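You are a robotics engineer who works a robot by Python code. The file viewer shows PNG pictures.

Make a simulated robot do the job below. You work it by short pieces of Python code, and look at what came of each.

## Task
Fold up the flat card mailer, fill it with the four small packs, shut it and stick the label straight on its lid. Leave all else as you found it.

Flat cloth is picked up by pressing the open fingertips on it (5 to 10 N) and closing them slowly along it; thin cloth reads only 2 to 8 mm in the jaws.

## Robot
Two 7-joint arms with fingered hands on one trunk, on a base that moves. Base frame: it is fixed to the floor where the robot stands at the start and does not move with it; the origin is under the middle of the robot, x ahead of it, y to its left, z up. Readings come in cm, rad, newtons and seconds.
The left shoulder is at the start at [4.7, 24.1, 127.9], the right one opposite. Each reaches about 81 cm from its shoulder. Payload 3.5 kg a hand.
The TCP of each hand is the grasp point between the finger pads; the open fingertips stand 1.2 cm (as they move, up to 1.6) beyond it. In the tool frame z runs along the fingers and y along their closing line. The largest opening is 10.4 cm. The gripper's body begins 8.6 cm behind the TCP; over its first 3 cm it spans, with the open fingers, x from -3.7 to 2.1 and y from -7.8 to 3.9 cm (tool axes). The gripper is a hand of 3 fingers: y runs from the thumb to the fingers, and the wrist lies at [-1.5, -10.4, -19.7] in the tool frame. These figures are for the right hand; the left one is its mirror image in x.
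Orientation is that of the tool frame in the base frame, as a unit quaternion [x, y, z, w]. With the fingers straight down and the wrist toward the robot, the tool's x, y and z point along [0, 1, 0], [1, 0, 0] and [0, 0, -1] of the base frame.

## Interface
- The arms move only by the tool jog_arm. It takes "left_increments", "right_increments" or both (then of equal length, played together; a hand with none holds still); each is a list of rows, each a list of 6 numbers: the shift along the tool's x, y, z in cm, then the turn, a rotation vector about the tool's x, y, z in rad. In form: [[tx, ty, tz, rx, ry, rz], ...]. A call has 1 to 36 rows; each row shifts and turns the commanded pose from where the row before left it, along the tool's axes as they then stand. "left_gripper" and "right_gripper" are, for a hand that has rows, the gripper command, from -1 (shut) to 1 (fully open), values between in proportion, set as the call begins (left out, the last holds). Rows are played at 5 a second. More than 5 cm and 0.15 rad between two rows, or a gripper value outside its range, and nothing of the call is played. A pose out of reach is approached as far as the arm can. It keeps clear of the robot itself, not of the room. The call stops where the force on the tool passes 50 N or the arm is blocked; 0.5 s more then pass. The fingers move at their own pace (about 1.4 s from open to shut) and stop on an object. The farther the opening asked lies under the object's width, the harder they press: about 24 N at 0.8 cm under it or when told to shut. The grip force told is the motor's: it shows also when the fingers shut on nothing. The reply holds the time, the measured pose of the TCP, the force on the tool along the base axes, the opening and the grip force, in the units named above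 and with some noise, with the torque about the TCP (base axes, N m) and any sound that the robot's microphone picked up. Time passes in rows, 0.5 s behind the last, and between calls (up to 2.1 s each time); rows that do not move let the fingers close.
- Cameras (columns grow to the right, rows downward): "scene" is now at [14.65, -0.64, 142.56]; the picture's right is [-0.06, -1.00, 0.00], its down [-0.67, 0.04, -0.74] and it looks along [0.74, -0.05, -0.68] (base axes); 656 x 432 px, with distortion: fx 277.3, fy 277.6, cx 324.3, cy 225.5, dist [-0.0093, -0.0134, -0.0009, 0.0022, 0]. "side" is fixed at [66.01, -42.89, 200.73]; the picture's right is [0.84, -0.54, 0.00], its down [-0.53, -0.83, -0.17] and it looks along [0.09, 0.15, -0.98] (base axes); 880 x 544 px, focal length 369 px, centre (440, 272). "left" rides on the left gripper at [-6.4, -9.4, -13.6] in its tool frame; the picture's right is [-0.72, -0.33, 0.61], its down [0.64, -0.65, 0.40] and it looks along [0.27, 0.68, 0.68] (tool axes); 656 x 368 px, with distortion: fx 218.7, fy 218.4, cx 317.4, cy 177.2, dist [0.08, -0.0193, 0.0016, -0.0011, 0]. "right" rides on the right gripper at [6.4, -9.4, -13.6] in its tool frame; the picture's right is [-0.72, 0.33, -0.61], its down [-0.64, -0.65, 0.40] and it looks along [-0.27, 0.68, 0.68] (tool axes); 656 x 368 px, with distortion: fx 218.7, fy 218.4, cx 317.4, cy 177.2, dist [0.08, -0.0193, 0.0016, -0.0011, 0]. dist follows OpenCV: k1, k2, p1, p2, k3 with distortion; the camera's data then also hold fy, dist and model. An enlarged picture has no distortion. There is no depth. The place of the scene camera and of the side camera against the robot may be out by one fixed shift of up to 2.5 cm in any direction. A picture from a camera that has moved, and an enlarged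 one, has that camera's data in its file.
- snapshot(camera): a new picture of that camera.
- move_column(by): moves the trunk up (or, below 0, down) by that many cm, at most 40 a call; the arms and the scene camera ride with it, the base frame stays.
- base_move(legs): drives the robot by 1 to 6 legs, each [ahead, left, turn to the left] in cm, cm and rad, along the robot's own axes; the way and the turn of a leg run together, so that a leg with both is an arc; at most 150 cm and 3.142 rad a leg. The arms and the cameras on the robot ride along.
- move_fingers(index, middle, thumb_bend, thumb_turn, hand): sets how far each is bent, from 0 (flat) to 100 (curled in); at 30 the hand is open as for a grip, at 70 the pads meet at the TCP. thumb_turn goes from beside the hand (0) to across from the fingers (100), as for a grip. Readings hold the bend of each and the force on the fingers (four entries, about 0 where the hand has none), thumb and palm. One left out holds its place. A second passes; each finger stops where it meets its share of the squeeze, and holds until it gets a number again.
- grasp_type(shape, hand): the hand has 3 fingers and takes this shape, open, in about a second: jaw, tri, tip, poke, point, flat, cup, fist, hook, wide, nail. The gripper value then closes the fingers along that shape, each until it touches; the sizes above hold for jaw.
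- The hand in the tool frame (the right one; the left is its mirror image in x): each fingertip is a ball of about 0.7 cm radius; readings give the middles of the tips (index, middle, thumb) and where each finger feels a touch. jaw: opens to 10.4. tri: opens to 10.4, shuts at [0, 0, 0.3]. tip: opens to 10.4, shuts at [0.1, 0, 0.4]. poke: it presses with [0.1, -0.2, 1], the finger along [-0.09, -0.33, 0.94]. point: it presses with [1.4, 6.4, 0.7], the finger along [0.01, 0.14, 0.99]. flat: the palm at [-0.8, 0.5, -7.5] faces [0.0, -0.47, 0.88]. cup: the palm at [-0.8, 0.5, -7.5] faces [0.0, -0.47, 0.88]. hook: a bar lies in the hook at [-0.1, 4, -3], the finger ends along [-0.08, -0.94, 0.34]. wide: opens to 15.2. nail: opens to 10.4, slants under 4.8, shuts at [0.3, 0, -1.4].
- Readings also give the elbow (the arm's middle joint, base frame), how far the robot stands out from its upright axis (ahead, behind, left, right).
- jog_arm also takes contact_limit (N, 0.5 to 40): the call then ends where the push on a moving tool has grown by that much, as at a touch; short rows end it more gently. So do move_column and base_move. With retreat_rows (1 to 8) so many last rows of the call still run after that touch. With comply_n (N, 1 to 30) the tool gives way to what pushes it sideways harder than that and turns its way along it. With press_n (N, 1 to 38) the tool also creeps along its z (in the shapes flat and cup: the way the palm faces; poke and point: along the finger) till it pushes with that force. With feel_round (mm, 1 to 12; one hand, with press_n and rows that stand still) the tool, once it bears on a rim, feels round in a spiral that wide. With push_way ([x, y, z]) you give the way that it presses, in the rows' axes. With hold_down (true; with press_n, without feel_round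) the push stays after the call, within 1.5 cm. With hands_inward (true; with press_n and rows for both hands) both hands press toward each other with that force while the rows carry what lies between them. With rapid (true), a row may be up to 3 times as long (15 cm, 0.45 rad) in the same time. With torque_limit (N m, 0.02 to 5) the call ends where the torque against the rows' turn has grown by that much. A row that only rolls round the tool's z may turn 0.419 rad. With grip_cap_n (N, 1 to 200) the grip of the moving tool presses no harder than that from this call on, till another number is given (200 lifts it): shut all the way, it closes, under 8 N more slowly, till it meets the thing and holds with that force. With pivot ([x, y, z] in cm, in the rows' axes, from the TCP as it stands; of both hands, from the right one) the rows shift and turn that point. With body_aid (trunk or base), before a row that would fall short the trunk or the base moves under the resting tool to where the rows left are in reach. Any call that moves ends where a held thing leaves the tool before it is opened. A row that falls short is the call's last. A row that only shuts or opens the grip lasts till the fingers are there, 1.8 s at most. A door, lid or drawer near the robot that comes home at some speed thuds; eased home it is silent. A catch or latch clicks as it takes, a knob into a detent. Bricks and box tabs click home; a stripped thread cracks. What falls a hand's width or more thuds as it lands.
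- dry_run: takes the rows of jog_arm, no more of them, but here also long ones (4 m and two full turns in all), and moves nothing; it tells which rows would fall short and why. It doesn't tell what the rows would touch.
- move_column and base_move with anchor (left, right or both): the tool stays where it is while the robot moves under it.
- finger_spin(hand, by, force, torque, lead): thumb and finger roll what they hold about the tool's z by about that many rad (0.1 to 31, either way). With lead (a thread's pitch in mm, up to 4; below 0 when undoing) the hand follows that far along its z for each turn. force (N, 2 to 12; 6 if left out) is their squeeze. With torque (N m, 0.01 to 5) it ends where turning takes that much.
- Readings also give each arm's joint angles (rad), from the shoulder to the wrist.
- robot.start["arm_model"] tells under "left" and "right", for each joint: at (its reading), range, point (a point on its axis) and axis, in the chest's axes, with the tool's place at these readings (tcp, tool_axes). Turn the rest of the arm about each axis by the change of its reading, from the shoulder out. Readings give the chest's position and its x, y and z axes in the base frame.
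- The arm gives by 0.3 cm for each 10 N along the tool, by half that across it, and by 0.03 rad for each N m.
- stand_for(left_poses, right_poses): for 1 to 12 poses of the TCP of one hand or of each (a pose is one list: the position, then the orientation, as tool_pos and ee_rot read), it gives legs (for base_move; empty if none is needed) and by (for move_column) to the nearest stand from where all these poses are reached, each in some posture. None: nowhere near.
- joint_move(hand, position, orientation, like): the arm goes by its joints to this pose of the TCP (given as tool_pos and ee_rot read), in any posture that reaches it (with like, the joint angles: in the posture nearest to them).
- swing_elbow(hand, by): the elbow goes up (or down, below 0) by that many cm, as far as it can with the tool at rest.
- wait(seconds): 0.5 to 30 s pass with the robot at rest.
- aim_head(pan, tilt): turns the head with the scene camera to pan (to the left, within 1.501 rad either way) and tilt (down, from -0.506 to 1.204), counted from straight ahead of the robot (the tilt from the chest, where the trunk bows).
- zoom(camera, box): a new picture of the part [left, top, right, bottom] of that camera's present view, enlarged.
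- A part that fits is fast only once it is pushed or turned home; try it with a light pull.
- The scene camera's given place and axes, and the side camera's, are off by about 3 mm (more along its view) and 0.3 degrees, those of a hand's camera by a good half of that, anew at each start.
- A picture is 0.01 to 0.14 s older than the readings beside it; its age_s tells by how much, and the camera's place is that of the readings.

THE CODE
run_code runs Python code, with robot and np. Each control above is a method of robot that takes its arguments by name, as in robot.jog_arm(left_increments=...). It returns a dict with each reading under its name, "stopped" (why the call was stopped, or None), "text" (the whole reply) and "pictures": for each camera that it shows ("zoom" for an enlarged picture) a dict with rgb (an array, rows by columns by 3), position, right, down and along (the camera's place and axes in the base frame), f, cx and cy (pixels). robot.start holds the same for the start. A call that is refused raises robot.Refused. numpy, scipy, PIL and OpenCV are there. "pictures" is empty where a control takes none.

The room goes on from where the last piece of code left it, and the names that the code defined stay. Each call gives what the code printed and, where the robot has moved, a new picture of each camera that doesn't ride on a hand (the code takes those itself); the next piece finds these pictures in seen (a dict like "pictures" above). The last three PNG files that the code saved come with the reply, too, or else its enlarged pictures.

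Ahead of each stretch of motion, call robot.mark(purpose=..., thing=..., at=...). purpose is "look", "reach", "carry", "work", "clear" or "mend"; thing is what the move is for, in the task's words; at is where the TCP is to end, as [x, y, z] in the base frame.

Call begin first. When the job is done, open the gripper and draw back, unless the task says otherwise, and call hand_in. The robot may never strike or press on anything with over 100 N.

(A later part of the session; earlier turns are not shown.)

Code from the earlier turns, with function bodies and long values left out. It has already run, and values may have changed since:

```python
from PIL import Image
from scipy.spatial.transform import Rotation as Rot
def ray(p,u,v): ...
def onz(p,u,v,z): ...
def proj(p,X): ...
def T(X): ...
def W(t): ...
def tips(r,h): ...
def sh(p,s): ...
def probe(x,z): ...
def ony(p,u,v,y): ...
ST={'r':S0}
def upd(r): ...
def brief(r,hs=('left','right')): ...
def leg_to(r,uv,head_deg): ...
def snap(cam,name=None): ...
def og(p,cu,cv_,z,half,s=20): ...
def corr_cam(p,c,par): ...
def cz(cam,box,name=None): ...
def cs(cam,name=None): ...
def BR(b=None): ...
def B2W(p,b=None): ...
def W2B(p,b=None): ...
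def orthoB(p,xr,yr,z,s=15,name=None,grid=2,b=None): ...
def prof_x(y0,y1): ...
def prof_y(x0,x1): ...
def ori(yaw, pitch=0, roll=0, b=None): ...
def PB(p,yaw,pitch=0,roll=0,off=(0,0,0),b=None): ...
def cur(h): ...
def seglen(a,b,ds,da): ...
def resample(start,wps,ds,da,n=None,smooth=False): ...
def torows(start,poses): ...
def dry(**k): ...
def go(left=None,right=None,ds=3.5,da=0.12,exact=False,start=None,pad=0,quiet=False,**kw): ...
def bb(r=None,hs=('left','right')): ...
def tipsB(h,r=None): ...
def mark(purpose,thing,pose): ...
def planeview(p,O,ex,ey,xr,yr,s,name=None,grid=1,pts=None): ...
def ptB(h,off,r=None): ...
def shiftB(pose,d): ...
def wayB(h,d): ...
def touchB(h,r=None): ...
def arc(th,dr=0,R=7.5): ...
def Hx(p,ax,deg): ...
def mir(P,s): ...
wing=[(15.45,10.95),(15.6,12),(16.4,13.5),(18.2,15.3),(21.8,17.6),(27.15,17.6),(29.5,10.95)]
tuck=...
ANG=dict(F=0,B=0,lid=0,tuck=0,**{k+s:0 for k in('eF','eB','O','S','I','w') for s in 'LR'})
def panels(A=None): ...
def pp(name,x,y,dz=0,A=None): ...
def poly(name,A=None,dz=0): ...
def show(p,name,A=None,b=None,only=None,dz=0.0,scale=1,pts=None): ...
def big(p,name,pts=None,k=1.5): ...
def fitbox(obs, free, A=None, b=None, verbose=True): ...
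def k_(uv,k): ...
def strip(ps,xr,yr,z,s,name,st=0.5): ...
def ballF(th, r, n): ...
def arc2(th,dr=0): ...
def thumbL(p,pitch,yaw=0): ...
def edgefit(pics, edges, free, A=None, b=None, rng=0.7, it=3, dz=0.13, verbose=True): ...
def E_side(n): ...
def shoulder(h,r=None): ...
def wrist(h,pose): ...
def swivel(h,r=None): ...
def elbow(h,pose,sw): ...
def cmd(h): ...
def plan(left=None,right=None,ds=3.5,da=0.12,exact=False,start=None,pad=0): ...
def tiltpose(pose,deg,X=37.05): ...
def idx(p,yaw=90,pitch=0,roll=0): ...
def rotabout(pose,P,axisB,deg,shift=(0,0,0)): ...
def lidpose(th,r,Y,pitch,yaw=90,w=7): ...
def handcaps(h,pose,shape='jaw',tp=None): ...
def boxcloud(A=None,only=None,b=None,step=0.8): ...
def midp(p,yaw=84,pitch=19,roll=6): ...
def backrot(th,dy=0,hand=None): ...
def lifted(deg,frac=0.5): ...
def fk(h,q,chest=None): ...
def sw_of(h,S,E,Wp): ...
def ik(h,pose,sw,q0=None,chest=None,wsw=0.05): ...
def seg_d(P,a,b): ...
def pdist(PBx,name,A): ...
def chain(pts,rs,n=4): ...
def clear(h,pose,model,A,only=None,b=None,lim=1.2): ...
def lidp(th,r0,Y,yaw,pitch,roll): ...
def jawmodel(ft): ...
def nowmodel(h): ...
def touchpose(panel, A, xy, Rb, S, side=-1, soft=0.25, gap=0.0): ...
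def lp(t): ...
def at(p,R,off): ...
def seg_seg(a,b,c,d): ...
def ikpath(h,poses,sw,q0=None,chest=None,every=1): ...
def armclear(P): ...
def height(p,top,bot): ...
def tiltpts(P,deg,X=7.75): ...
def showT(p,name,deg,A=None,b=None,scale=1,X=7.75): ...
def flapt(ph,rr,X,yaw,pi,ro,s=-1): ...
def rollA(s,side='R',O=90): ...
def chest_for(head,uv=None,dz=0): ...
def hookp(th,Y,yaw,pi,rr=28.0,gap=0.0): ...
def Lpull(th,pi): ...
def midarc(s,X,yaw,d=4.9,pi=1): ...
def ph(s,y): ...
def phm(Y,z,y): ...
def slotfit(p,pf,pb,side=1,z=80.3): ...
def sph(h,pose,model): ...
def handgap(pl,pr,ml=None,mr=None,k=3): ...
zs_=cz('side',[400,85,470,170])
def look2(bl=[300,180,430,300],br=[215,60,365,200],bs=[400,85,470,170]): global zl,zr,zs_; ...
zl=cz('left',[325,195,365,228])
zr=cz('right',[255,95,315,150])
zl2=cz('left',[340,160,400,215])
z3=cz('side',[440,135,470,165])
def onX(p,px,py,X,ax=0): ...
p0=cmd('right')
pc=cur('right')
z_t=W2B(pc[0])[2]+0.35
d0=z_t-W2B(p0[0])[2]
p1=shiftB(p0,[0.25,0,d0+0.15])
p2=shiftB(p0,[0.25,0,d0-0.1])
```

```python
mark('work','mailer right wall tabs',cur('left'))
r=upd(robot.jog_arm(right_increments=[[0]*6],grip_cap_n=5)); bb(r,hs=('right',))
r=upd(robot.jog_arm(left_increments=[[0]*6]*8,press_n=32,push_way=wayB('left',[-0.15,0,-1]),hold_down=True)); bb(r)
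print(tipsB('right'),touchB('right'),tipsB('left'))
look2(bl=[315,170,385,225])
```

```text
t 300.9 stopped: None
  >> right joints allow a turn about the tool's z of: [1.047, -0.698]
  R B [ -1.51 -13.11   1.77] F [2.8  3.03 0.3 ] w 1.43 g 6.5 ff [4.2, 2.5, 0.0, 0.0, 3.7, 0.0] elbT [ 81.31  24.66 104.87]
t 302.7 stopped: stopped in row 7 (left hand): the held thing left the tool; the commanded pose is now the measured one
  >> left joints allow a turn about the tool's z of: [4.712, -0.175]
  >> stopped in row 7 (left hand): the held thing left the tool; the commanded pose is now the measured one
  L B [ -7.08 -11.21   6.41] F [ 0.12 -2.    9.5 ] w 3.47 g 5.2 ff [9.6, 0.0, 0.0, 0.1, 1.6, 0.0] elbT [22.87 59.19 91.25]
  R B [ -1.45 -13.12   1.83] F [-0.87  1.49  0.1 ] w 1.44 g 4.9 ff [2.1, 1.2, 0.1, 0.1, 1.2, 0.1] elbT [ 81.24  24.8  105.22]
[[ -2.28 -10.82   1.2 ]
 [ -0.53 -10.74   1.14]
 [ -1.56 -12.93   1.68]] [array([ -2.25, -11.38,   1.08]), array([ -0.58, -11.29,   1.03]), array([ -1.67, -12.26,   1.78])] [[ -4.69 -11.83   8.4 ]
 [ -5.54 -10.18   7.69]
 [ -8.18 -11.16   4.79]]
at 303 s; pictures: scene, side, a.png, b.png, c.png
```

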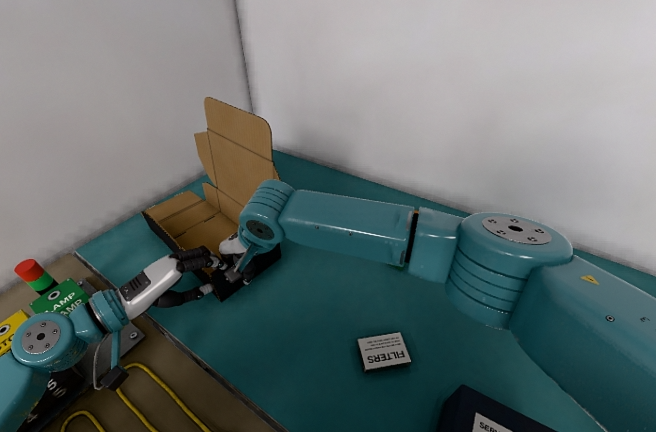

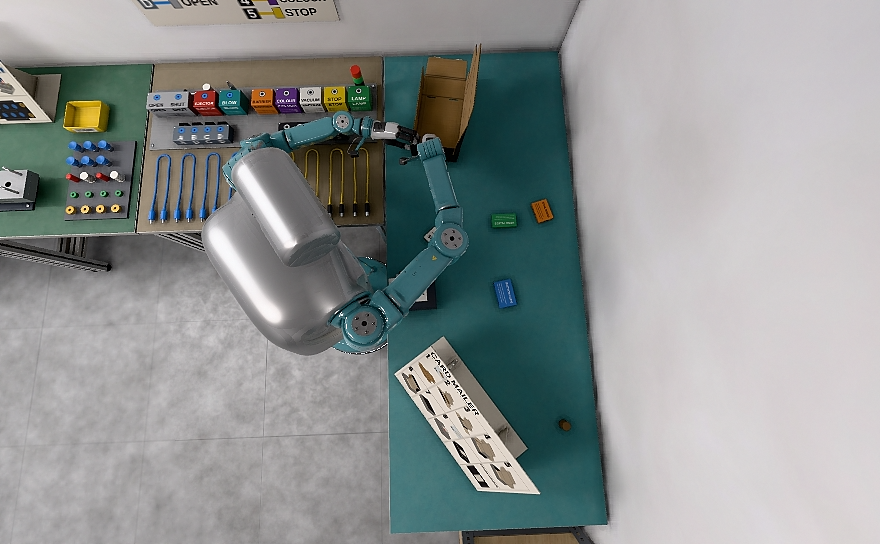

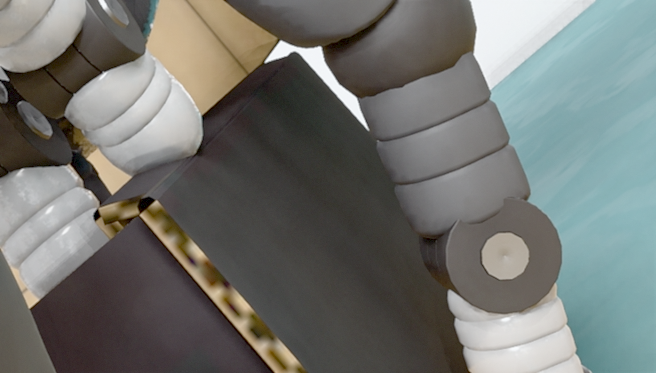

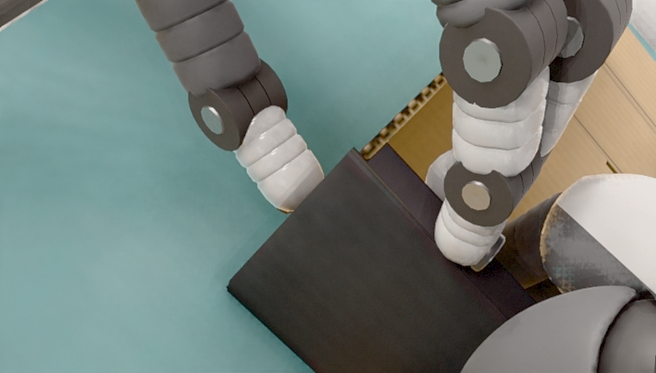

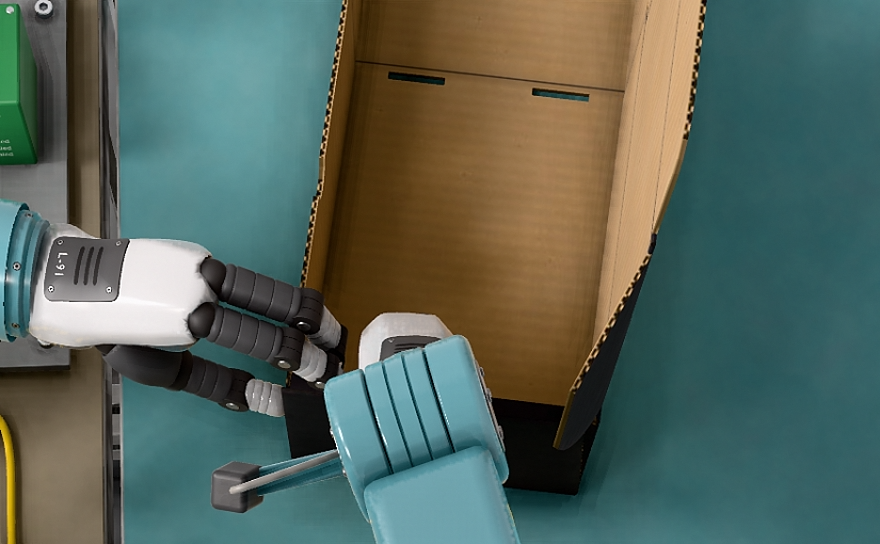

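```python
BOX=slotfit(zs_,(416.5,78.5),(560.5,95.5))
for n,px,X in (('spine top outer',(141,198),-7.5),('spine top inner',(99,208),-7.45),('outer top out',(155,202),-7.8),('outer top in',(139,214),-7.8),('outer low out',(305,372),-7.8),('front top',(30,307),-7.8)):
    print(n,onX(zl,*px,X).round(2))
def ypr(h,pose=None):
    R=(BR().inv()*(pose or cur(h))[1]); z=R.apply([0,0,1]); y=R.apply([0,1,0]); x=R.apply([1,0,0]); return dict(x=x.round(2),y=y.round(2),z=z.round(2))
print(ypr('left'),ypr('right'))
pl_=cur('left'); print('L wrist T',T(pl_[0]+pl_[1].apply([1.5,-10.4,-19.7])),'cam T',T(pl_[0]+pl_[1].apply([-6.4,-9.8,-14.2])))
print(wing,tuck)
print(ST['r']['text'])
z4=cz('side',[300,90,420,170]); Image.fromarray(np.asarray(z4['rgb']).astype(np.uint8)).save('a.png')
z5=cz('scene',[0,230,240,432]); Image.fromarray(np.asarray(z5['rgb']).astype(np.uint8)).save('b.png')
```

```text
len 8.1 u,v,a [79.05 73.5 ] -7.53
spine top outer [ -7.5  -11.86   7.66]
spine top inner [ -7.45 -11.38   7.89]
outer top out [ -7.8  -12.04   7.53]
outer top in [ -7.8  -11.81   7.55]
outer low out [ -7.8  -12.07   5.04]
front top [ -7.8  -10.09   7.55]
{'x': array([0.03, 1.  , 0.01]), 'y': array([ 0.66, -0.02,  0.75]), 'z': array([ 0.75, -0.02, -0.66])} {'x': array([-1.  , -0.08,  0.01]), 'y': array([-0.08,  0.99, -0.1 ]), 'z': array([-0.  , -0.1 , -0.99])}
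L wrist T [49.26 68.22 91.61] cam T [52.49 59.72 88.37]
[(15.45, 10.95), (15.6, 12), (16.4, 13.5), (18.2, 15.3), (21.8, 17.6), (27.15, 17.6), (29.5, 10.95)] [(30.1, 10.5), (35, 10.5), (36.0, 10.2), (36.75, 9.45), (37.05, 8.4), (37.05, -8.4), (36.75, -9.45), (36.0, -10.2), (35, -10.5), (30.1, -10.5)]
time_s: 302.7
left_tool_pos: [93.53, 15.07, 86.41]
left_ee_rot: [0.832, 0.37, 0.171, 0.375]
left_wrist_force: [-1.2, -1.6, 9.5]
left_mean force: [-9.7, 4.89, 22.75]
left_torque: [-0.15, -0.14, -0.03]
left_gripper_width: 3.47
left_grasp_force: 5.2
left_shape: jaw
left_bend: [51.0, 60.0, 58.0, 100.0]
left_finger forces: [9.6, 0.0, 0.0, 0.1, 1.6, 0.0]
left_fingertips: [[-0.54, 3.09, 0.49], [1.08, 1.95, 0.29], [0.01, -1.95, 0.24]]
left_touch: [[-0.41, 2.91, 0.81], -, [-0.04, -1.62, 0.61]]
left_joint angles: [0.241, 0.763, -0.265, 1.892, 1.923, -0.443, -1.173]
left_elbow: [51.3, 37.34, 91.25]
right_tool_pos: [96.58, 9.97, 81.83]
right_ee_rot: [0.307, 0.95, -0.047, -0.021]
right_wrist_force: [0.3, 1.7, 0.1]
right_mean force: [4.43, 1.35, -0.02]
right_torque: [0.01, 0.0, 0.0]
right_gripper_width: 1.44
right_grasp_force: 4.9
right_shape: jaw
right_bend: [56.0, 57.0, 73.0, 100.0]
right_finger forces: [2.1, 1.2, 0.1, 0.1, 1.2, 0.1]
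right_fingertips: [[0.64, 2.42, 0.39], [-1.11, 2.36, 0.44], [0.09, 0.22, 0.13]]
right_touch: [[0.65, 1.87, 0.57], [-1.02, 1.83, 0.6], [0.15, 0.88, -0.04]]
right_joint angles: [1.494, -0.073, -1.525, 1.089, 1.124, -0.988, 0.37]
right_elbow: [81.71, -23.2, 105.22]
left joints allow a turn about the tool's z of: [4.712, -0.175]
trunk travel left (down, up): [-22.8, 52.6]
robot x, y, heading: [42.38, -7.68, 0.085]
stands out: [61.0, 24.0, 51.9, 29.7]
chest position: [49.45, -7.08, 113.35]
chest axes: [[0.9776, 0.0868, -0.1915], [-0.0885, 0.9961, 0.0001], [0.1908, 0.0169, 0.9815]]
head pan, tilt: [-0.063, 0.742]
stopped in row 7 (left hand): the held thing left the tool; the commanded pose is now the measured one
at 303 s; pictures: a.png, b.png
```

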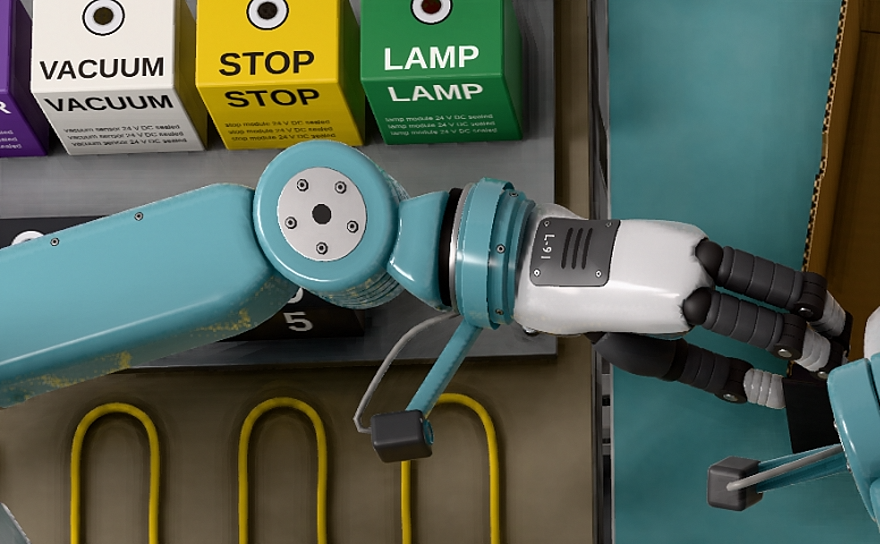

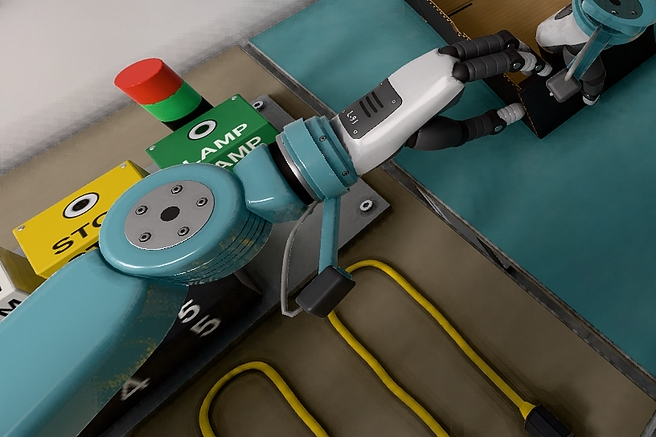

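```python
mark('work','mailer right inner wall',cur('right'))
r=upd(robot.move_fingers(index=52,middle=53,hand='right')); bb(r)
print(tipsB('right'),touchB('right'),r['right_bend'])
look2(bl=[315,170,385,225])
```

```text
t 304.0 stopped: None
  L B [ -7.26 -11.16   6.41] F [ 0.47 -2.1   9.  ] w 3.37 g 5.1 ff [9.7, 0.0, 0.0, 0.1, 1.6, 0.1] elbT [22.68 59.52 91.02]
  R B [ -1.61 -13.12   1.81] F [-0.93 -0.14  0.8 ] w 1.47 g 0.1 ff [0.6, 0.4, 0.0, 0.1, 0.3, 0.1] elbT [ 81.24  24.8  105.22]
[[ -2.37 -10.14   0.97]
 [ -0.71 -10.23   1.12]
 [ -1.72 -12.92   1.66]] [array([ -2.65, -10.58,   0.74]), array([ -0.78, -10.79,   1.09]), array([ -1.68, -12.24,   1.57])] [51.0, 53.0, 74.0, 100.0]
at 304 s; pictures: scene, side, a.png, b.png, c.png
```

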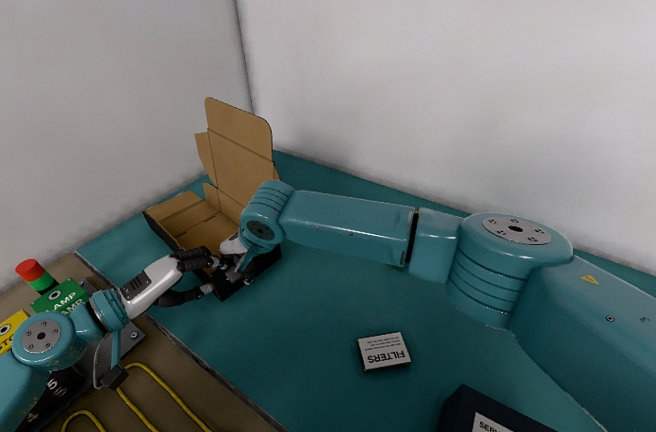

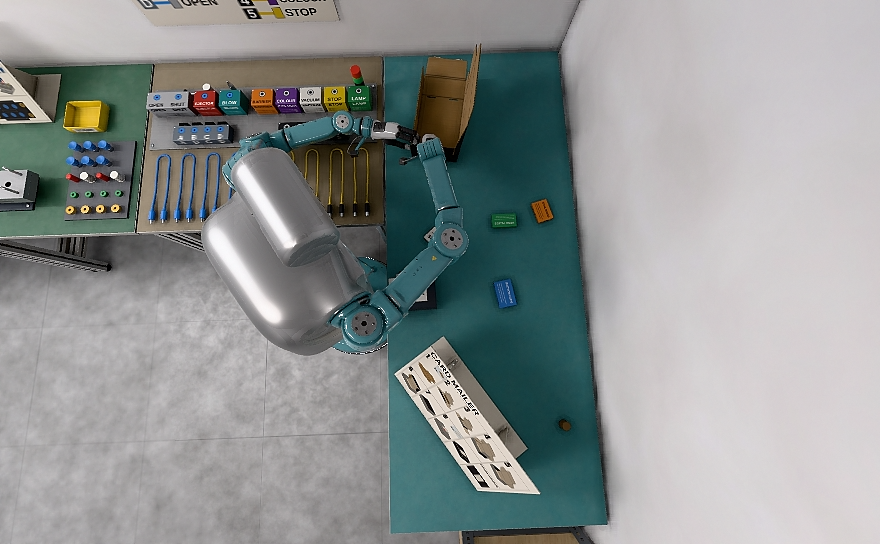

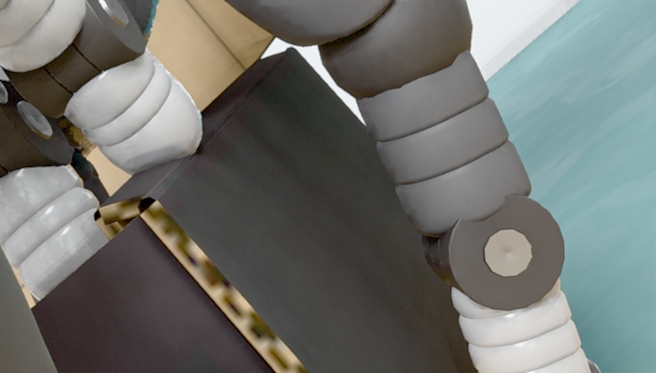

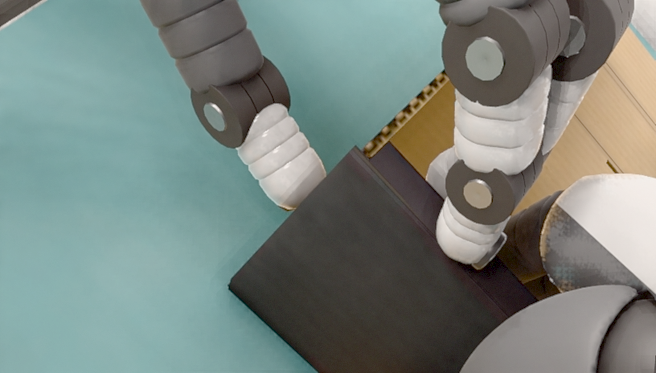

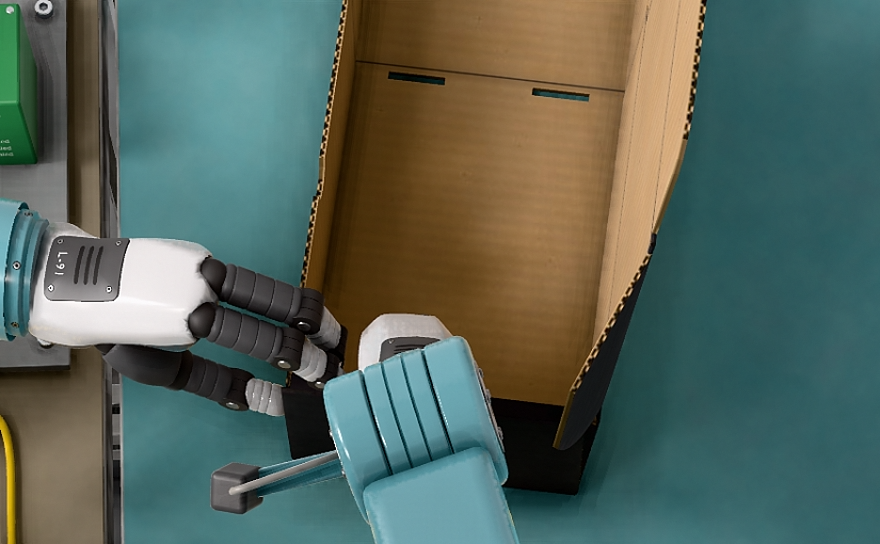

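```python
p0=cmd('left'); it=tipsB('left')[0]; print(W2B(p0[0]),W2B(cur('left')[0]),it)
for al in (-8,-12):
    p1=rotabout(p0,it,[1,0,0],al)
    for nm,o in (('mid67',[1.08,1.05,0.35]),('thumb',[0,-1.95,0.24]),('wrist',[1.5,-10.4,-19.7])): print(al,nm,W2B(p1[0]+p1[1].apply(o)))
    dry(left=[p1],ds=0.3,da=0.04)
A=dict(ANG,F=90,B=84.5,SR=64,IR=116,lid=0,tuck=0)
# right hand path to the back wall
SH=jawmodel(np.array([[0.6,0.7,0.4],[-1.1,0.7,0.4],[0,-0.8,0.3]]))
pr0=cmd('right'); Mn=nowmodel('right')
Rb=ori(112,48); 
pT=touchpose('B',A,(13.9,-10.6),Rb,np.vstack([SH['index'][:2],SH['middle'][:2],SH['thumb'][:2]]))
print(W2B(pT[0]),clear('right',pT,SH,A),T(pT[0]+pT[1].apply([-1.5,-10.4,-19.7])))
```

```text
[ -7.27 -11.05   5.79] [ -7.26 -11.16   6.41] [ -4.86 -11.78   8.39]
-8 mid67 [ -6.28 -10.3    6.12]
-8 thumb [ -8.38 -11.6    4.1 ]
-8 wrist [-28.86  -8.68  10.69]
4 rows: every row is in reach
left fingertips at the last pose, as now bent (base frame): [[95.0, 13.1, 87.7], [95.4, 14.9, 86.8], [92.3, 15.6, 84.1]]
-12 mid67 [ -6.28 -10.46   6.02]
-12 thumb [ -8.38 -11.9    4.1 ]
-12 wrist [-28.86  -8.53  10.47]
6 rows: every row is in reach
left fingertips at the last pose, as now bent (base frame): [[94.9, 13.0, 87.7], [95.3, 14.8, 86.7], [92.1, 15.4, 84.1]]
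[  9.97 -10.87   5.49] index2/B:-0.06o index2/lid:-0.05o index2/eBR:0.17i index2/OR:0.80i index2/SR:0.92i index2/IR:0.91o index2/wR:-0.04o middle4/lid:0.89o middle4/wR:1.17o thumb0/B:1.09o thumb0/eBR:1.18i [94.37 40.87 90.94]
at 304 s; pictures: scene, side
```

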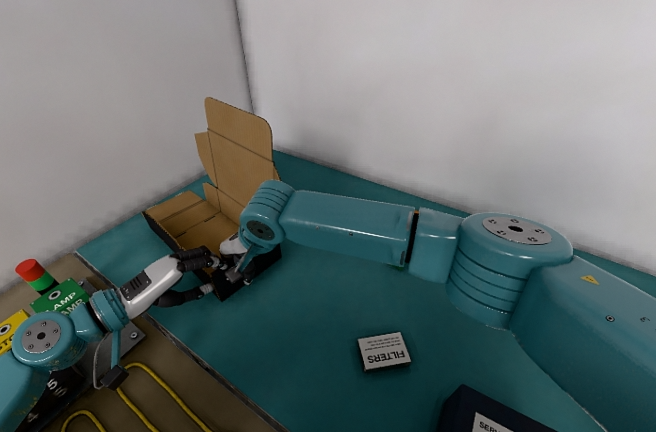

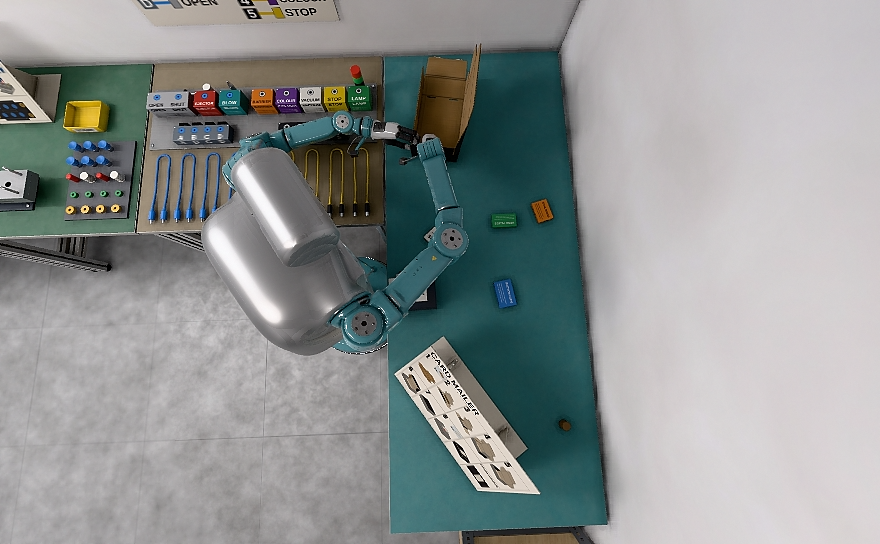

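```python
mark('work','mailer right inner wall',cur('left'))
r=upd(robot.move_fingers(index=53,middle=67,hand='left')); bb(r,hs=('left',)); print(tipsB('left'),r['left_bend'])
p0=cmd('left'); it=tipsB('left')[0]+W2B(p0[0])-W2B(cur('left')[0])
p1=rotabout(p0,it,[1,0,0],-12,shift=(0,0.05,0))
r=go(left=[p1],ds=0.3,da=0.045,grip_cap_n=40)
print(tipsB('left'),touchB('left'),r['left_bend'],tipsB('right'),touchB('right'))
look2(bl=[300,165,385,235])
```

```text
t 305.3 stopped: None
  L B [ -7.19 -11.06   6.31] F [-0.7  -2.57  8.2 ] w 3.62 g 5.0 ff [8.6, 0.1, 0.0, 0.0, 1.5, 0.0] elbT [22.68 59.52 91.02]
[[ -4.77 -11.84   8.44]
 [ -6.12  -9.98   6.9 ]
 [ -8.29 -11.05   4.77]] [51.0, 67.0, 59.0, 100.0]
t 306.6 stopped: stopped in row 4 (right hand): the held thing left the tool; the commanded pose is now the measured one
  >> left joints allow a turn about the tool's z of: [3.142, -0.175]
  >> stopped in row 4 (right hand): the held thing left the tool; the commanded pose is now the measured one
  L B [ -7.13 -11.35   6.59] F [ 0.35 -1.8   4.4 ] w 3.41 g 4.2 ff [6.8, 0.1, 0.0, 0.0, 2.5, 0.0] elbT [23.05 59.4  91.01]
  R B [ -1.64 -13.09   1.8 ] F [-0.19 -0.55  0.4 ] w 1.37 g 0.7 ff [1.1, 0.3, 0.0, 0.1, 0.4, 0.0] elbT [ 81.24  24.8  105.22]
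[[ -5.09 -11.7    8.54]
 [ -6.06 -10.21   7.07]
 [ -8.36 -11.34   4.88]] [array([ -4.64, -11.44,   8.02]), None, array([ -7.73, -11.43,   4.85])] [54.0, 67.0, 58.0, 100.0] [[ -2.33 -10.2    1.15]
 [ -0.75 -10.21   1.11]
 [ -1.75 -12.9    1.65]] [array([ -2.44, -10.67,   0.74]), None, array([ -1.74, -12.27,   1.59])]
at 307 s; pictures: scene, side, a.png, b.png, c.png
```

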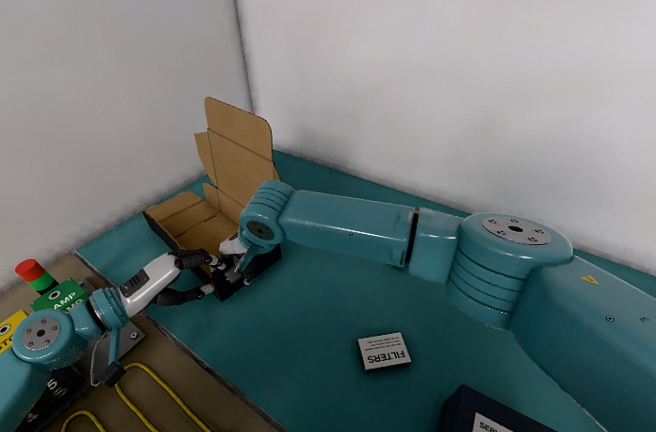

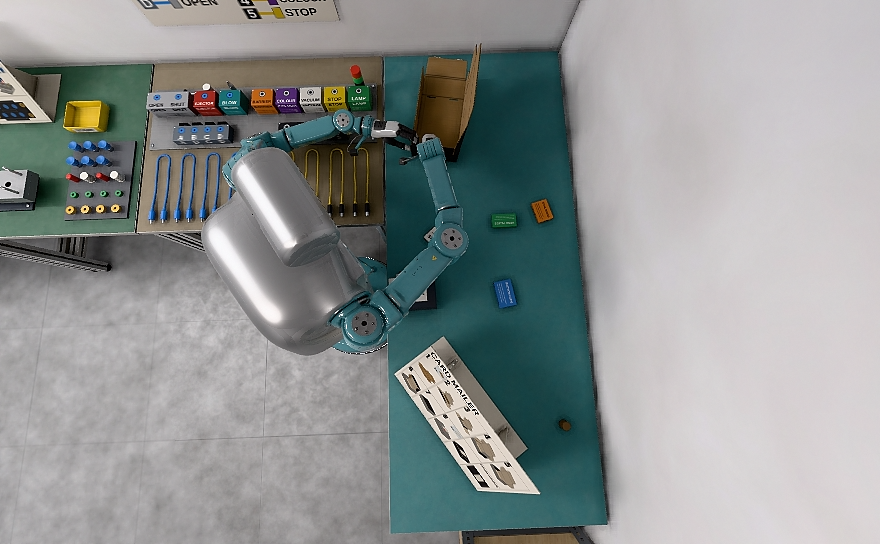

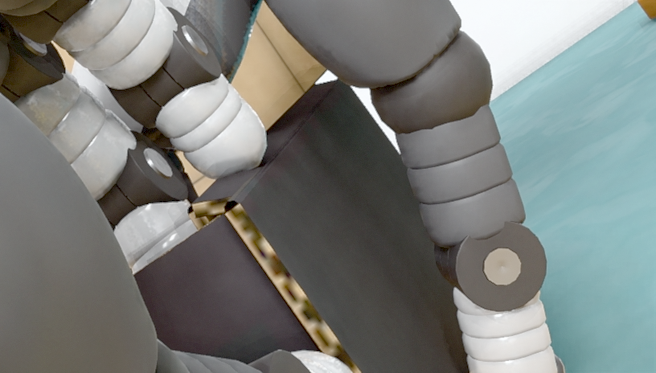

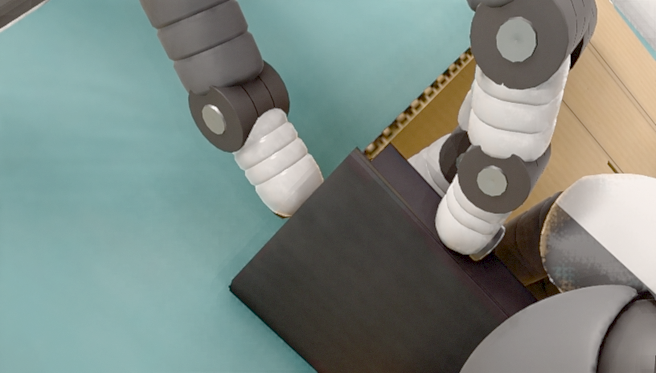

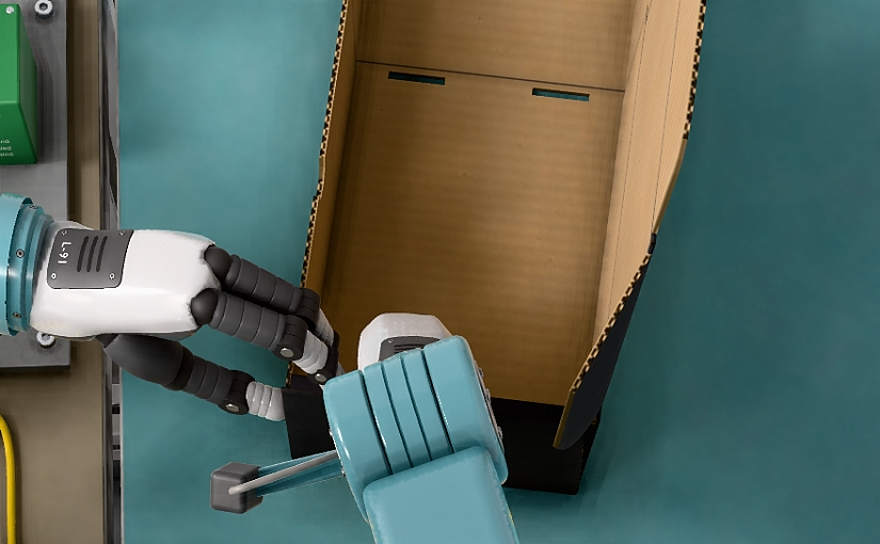

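```python
print(ypr('left'))
ft=np.array(ST['r']['left_fingertips']); 
Rn=BR()*Rot.from_euler('x',-16,degrees=True)*BR().inv()*ori(0,46)
tb=tipsB('left')
Q=(BR().inv()*Rn).apply(ft)
pos=np.array([-8.42-Q[2,0],-10.5-Q[1,1],8.5-Q[0,2]])
print(pos,(Q+pos).round(2))
p2=(B2W(pos),Rn); p1=shiftB(p2,[0,0.03,0.25])
print(handgap(p2,cur('right')), T(p2[0]+p2[1].apply([1.5,-10.4,-19.7])))
p0=cur('left'); pm=(0.5*(p0[0]+p1[0])+[0,0,0.2],p0[1]*Rot.from_rotvec(0.5*(p0[1].inv()*Rn).as_rotvec()))
p3=shiftB(p2,[0,0,-0.7])
dry(left=[pm,p1,p2,p3],exact=True)
```

```text
{'x': array([ 0.03,  0.99, -0.1 ]), 'y': array([0.66, 0.05, 0.75]), 'z': array([ 0.75, -0.09, -0.66])}
[ -7.11 -11.73   6.63] [[ -4.97 -11.69   8.5 ]
 [ -6.05 -10.5    6.84]
 [ -8.42 -12.04   5.01]]
Lindex1/Rbody0:0.76 Lindex2/Rbody0:0.87 Lindex0/Rbody0:0.93 [49.67 68.73 92.18]
4 rows: every row is in reach
left fingertips at the last pose, as now bent (base frame): [[95.0, 13.2, 87.8], [94.9, 14.8, 86.1], [92.1, 15.2, 84.3]]
at 307 s; pictures: scene, side
```

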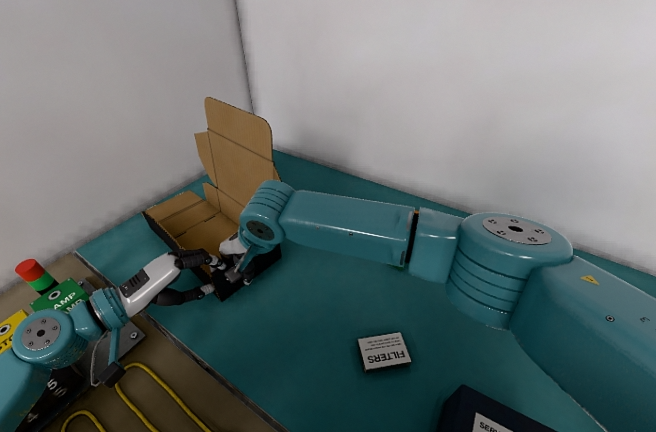

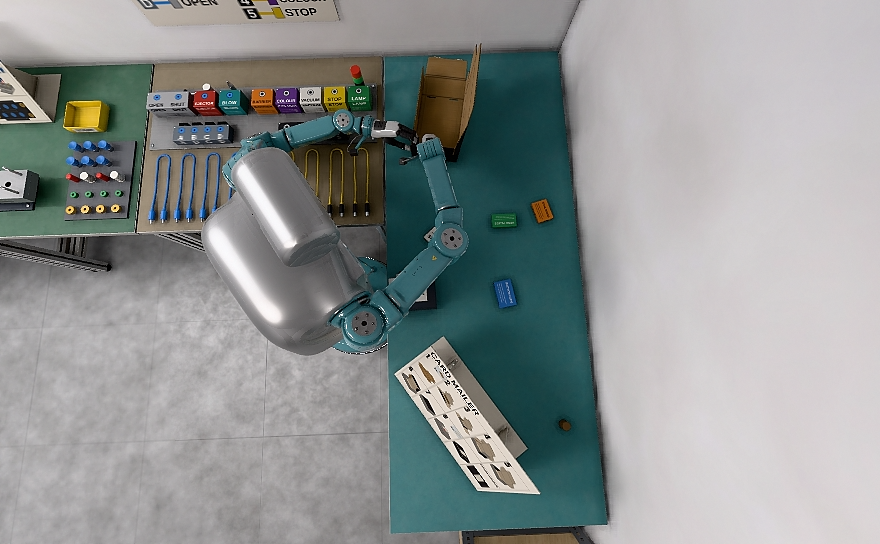

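```python
mark('work','mailer right inner wall',cur('right'))
r=upd(robot.jog_arm(right_increments=[[0,0,-0.2,0,0,0],[0]*6,[0]*6],right_gripper=-1,grip_cap_n=12)); bb(r,hs=('right',))
mark('work','mailer right inner wall',p3)
r=go(left=[pm,p1,p2,p3],exact=True,pad=1)
print(tipsB('left'),touchB('left'),r['left_bend'],tipsB('right'),touchB('right'))
look2(bl=[300,165,385,235])
```

```text
t 308.3 stopped: None
  >> right joints allow a turn about the tool's z of: [1.047, -0.698]
  R B [ -1.63 -13.06   2.04] F [ 1.7   1.71 -0.4 ] w 1.6 g 12.2 ff [5.7, 2.0, 0.0, 0.0, 5.5, 0.1] elbT [ 81.84  24.9  105.28]
t 309.5 stopped: stopped in row 5 (left hand): the held thing left the tool; the commanded pose is now the measured one
  >> left joints allow a turn about the tool's z of: [2.967, 0.0]
  >> stopped in row 5 (left hand): the held thing left the tool; the commanded pose is now the measured one
  L B [ -7.24 -11.62   6.71] F [-0.47 -0.53 -0.2 ] w 3.49 g 1.4 ff [0.8, 0.1, 0.0, 0.0, 1.6, 0.1] elbT [22.5  61.37 92.78]
  R B [ -1.6  -13.1    2.11] F [ 0.21 -0.09 -0.3 ] w 1.58 g 11.5 ff [4.9, 1.5, 0.0, 0.0, 6.8, 0.0] elbT [ 81.84  24.9  105.28]
[[ -4.83 -11.65   8.69]
 [ -6.18 -10.39   6.93]
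 [ -8.4  -11.98   5.24]] [array([ -4.82, -11.53,   8.13]), None, array([ -7.75, -12.04,   5.27])] [52.0, 67.0, 59.0, 100.0] [[ -2.29 -10.93   1.49]
 [ -0.65 -10.71   1.61]
 [ -1.65 -12.72   2.04]] [array([ -2.31, -11.39,   1.45]), array([ -0.66, -11.25,   1.51]), array([ -1.7 , -12.35,   2.02])]
at 309 s; pictures: scene, side, a.png, b.png, c.png
```

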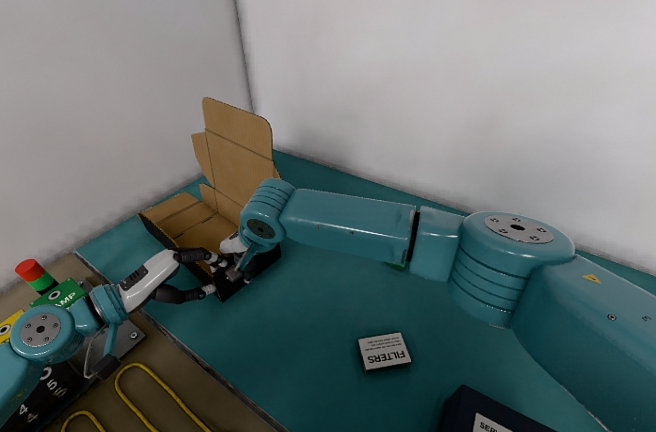

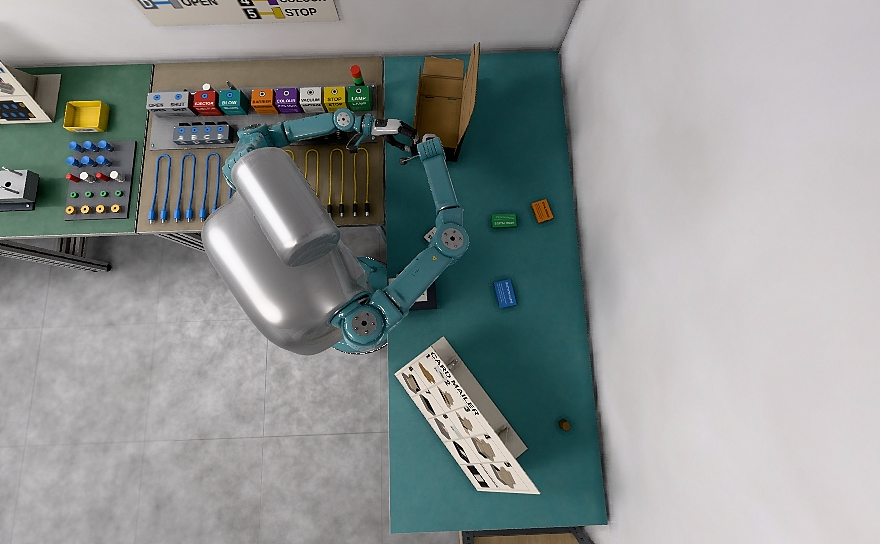

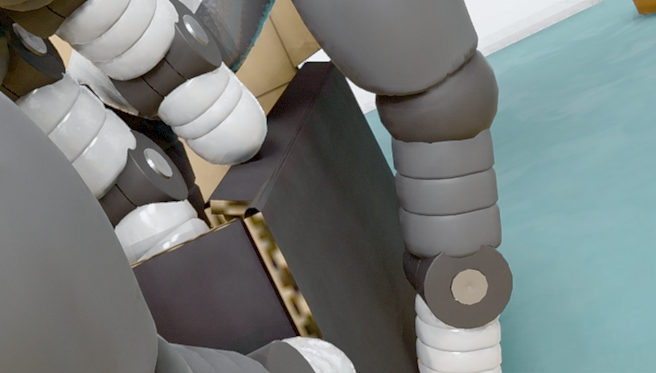

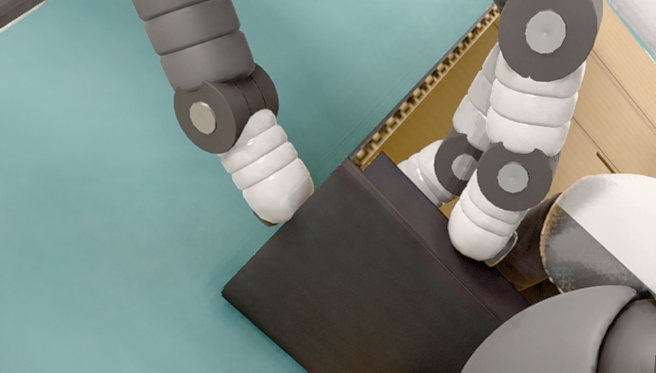

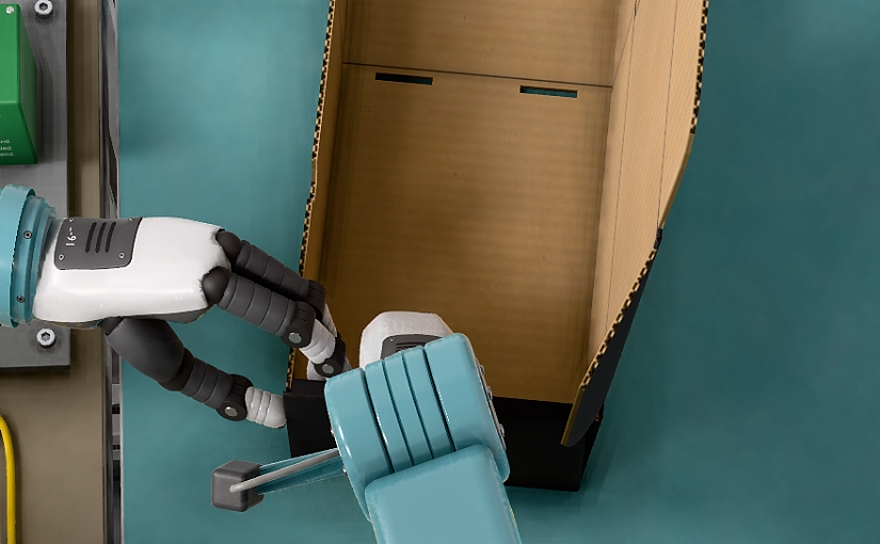

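```python
BOX=slotfit(zs_,(403.5,78.5),(548.5,92))
zl=cz('left',[310,190,360,230]); Image.fromarray(np.asarray(zl['rgb']).astype(np.uint8)).point(lambda v:255*(v/255)**0.55).save('a.png')
print(tipsB('left'),touchB('left'),tipsB('right'),ypr('left'))
show(zs_,'c.png',dict(ANG,F=90,B=82,SR=55,IR=125,lid=0),only=['F','B','OR','SR','base','lid','tuck','wR'])
zr=cz('right',[245,95,335,165]); Image.fromarray(np.asarray(zr['rgb']).astype(np.uint8)).point(lambda v:255*(v/255)**0.5).save('b.png')
```

```text
len 8.13 u,v,a [78.67 73.57] -5.97
[[ -4.75 -11.55   8.69]
 [ -6.07 -10.25   6.93]
 [ -8.33 -11.78   5.24]] [array([ -4.74, -11.43,   8.13]), None, array([ -7.68, -11.85,   5.27])] [[ -2.19 -10.89   1.49]
 [ -0.55 -10.72   1.61]
 [ -1.61 -12.7    2.04]] {'x': array([ 0.02,  0.96, -0.27]), 'y': array([0.7 , 0.18, 0.69]), 'z': array([ 0.71, -0.2 , -0.67])}
at 309 s; pictures: a.png, c.png, b.png
```

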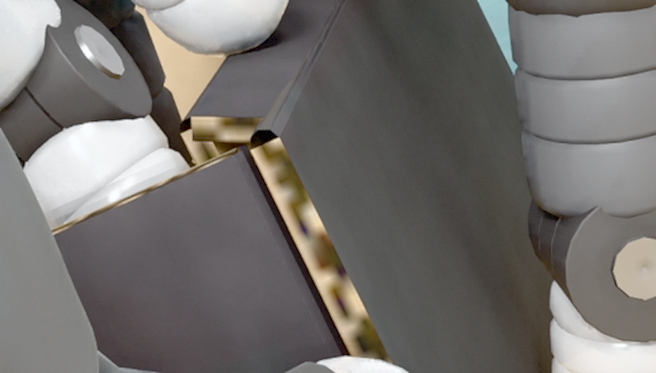

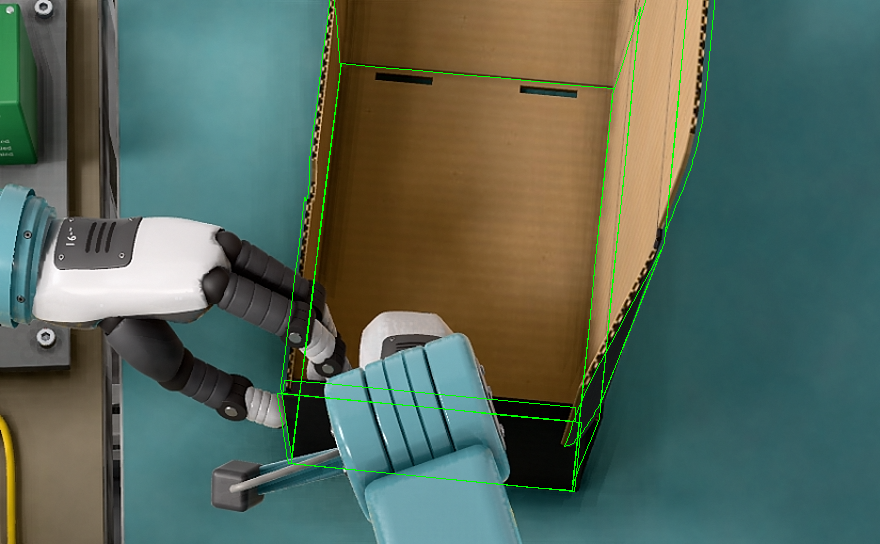

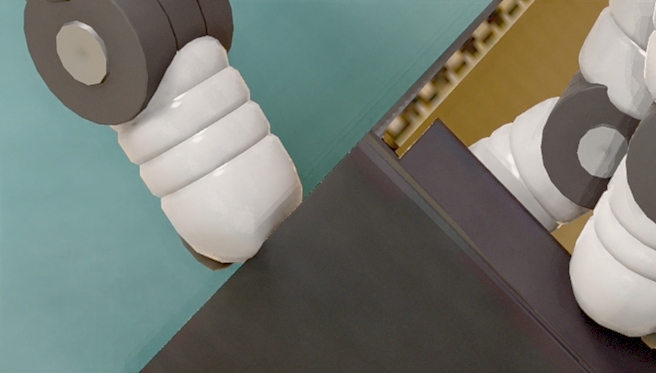

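```python
for n,px,X in (('spine top outer',(261,119),-7.5),('spine top inner',(192,117),-7.45),('outer top out',(279,138),-7.8),('outer top in',(251,150),-7.8),('outer low out',(388,358),-7.8),('front top',(54,233),-7.8),('front top2',(240,152),-7.8),('inner top in',(182,133),-7.45),('inner low in',(197,165),-7.45),('mid edge',(189,168),-6.1),('mid edge2',(150,118),-6.1),('mid edge other',(22,165),-6.1)):
    print(n,onX(zl,*px,X).round(2))
print(proj(zl,tips(ST['r'],'left')).round(0))
show(zl,'a.png',dict(ANG,F=90,B=82,SR=60,IR=120,lid=0),only=['F','OR','SR','IR'],scale=1.5,pts=tipsB('left'))
```

```text
spine top outer [ -7.5  -12.22   7.88]
spine top inner [ -7.45 -11.69   8.11]
outer top out [ -7.8  -12.36   7.73]
outer top in [ -7.8  -12.11   7.74]
outer low out [ -7.8  -12.36   5.74]
front top [ -7.8  -10.29   7.76]
front top2 [ -7.8  -12.02   7.76]
inner top in [ -7.45 -11.55   8.03]
inner low in [ -7.45 -11.55   7.73]
mid edge [ -6.1  -11.06   7.48]
mid edge2 [ -6.1  -10.94   8.03]
mid edge other [-6.1  -9.65  8.12]
[[203.  -7.]
 [138. 255.]
 [343. 466.]]
at 309 s; pictures: a.png
```

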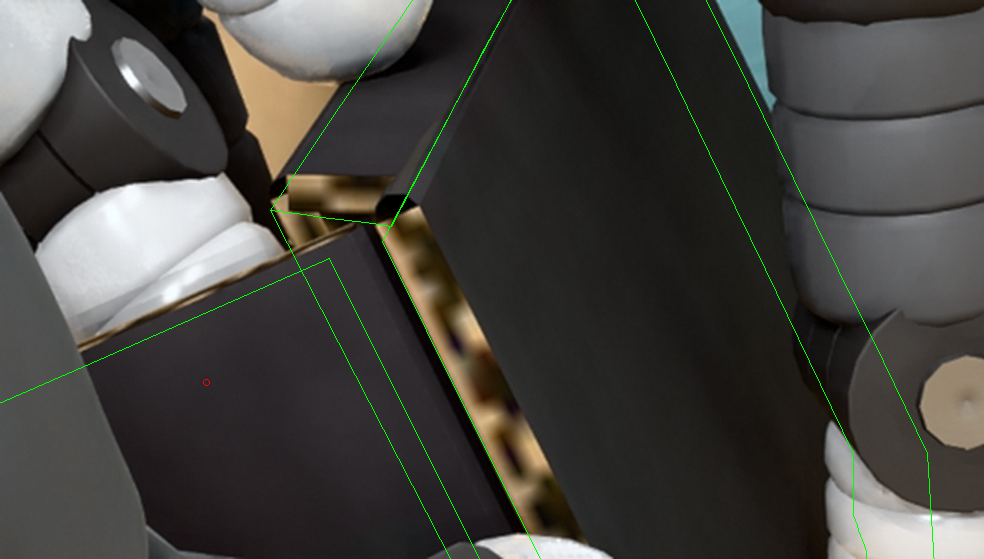

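```python
pl1=shiftB(cmd('left'),[-0.05,-0.45,-0.1]); pr1=shiftB(cmd('right'),[0,0,-0.28])
mark('work','mailer right inner wall',shiftB(pl1,[0,0,-0.4]))
r=go(left=[pl1],right=[pr1],ds=0.25)
print(tipsB('left'))
r=upd(robot.jog_arm(left_increments=[[0]*6]*4,press_n=13,push_way=wayB('left',[0.05,-0.05,-1]),hold_down=True)); bb(r)
print(tipsB('left'),touchB('left'),r['left_bend'],tipsB('right'))
look2(bl=[305,180,375,235])
```

```text
t 310.4 stopped: None
  >> left joints allow a turn about the tool's z of: [2.967, 0.0]
  >> right joints allow a turn about the tool's z of: [1.047, -0.698]
  L B [ -7.05 -11.87   6.67] F [-2.    1.21  1.8 ] w 3.21 g 1.4 ff [0.4, 0.8, 0.1, 0.0, 1.5, 0.1] elbT [22.48 61.48 92.66]
  R B [ -1.55 -13.02   1.99] F [ 1.66 -1.1   3.2 ] w 1.58 g 11.9 ff [5.0, 1.3, 0.0, 0.0, 8.0, 0.0] elbT [ 81.48  24.63 104.99]
[[ -4.9  -12.06   8.57]
 [ -5.96 -10.68   6.89]
 [ -8.3  -12.19   5.2 ]]
t 311.7 stopped: None
  >> left joints allow a turn about the tool's z of: [2.967, 0.0]
  L B [ -7.11 -11.87   6.27] F [-4.58 -0.21 10.  ] w 3.64 g 5.2 ff [8.1, 1.5, 0.1, 0.1, 1.4, 0.0] elbT [22.47 60.78 91.82]
  R B [ -1.56 -13.04   2.  ] F [3.01 1.52 2.7 ] w 1.53 g 12.1 ff [5.5, 1.7, 0.0, 0.0, 7.3, 0.1] elbT [ 81.48  24.63 104.99]
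[[ -4.59 -12.05   8.53]
 [ -6.01 -10.67   6.5 ]
 [ -8.21 -12.27   4.93]] [array([ -4.09, -11.76,   7.89]), array([ -5.8 , -11.33,   6.32]), array([ -7.6 , -12.17,   4.92])] [50.0, 67.0, 59.0, 100.0] [[ -2.19 -10.81   1.3 ]
 [ -0.54 -10.67   1.52]
 [ -1.6  -12.66   1.93]]
at 312 s; pictures: scene, side, a.png, b.png, c.png
```

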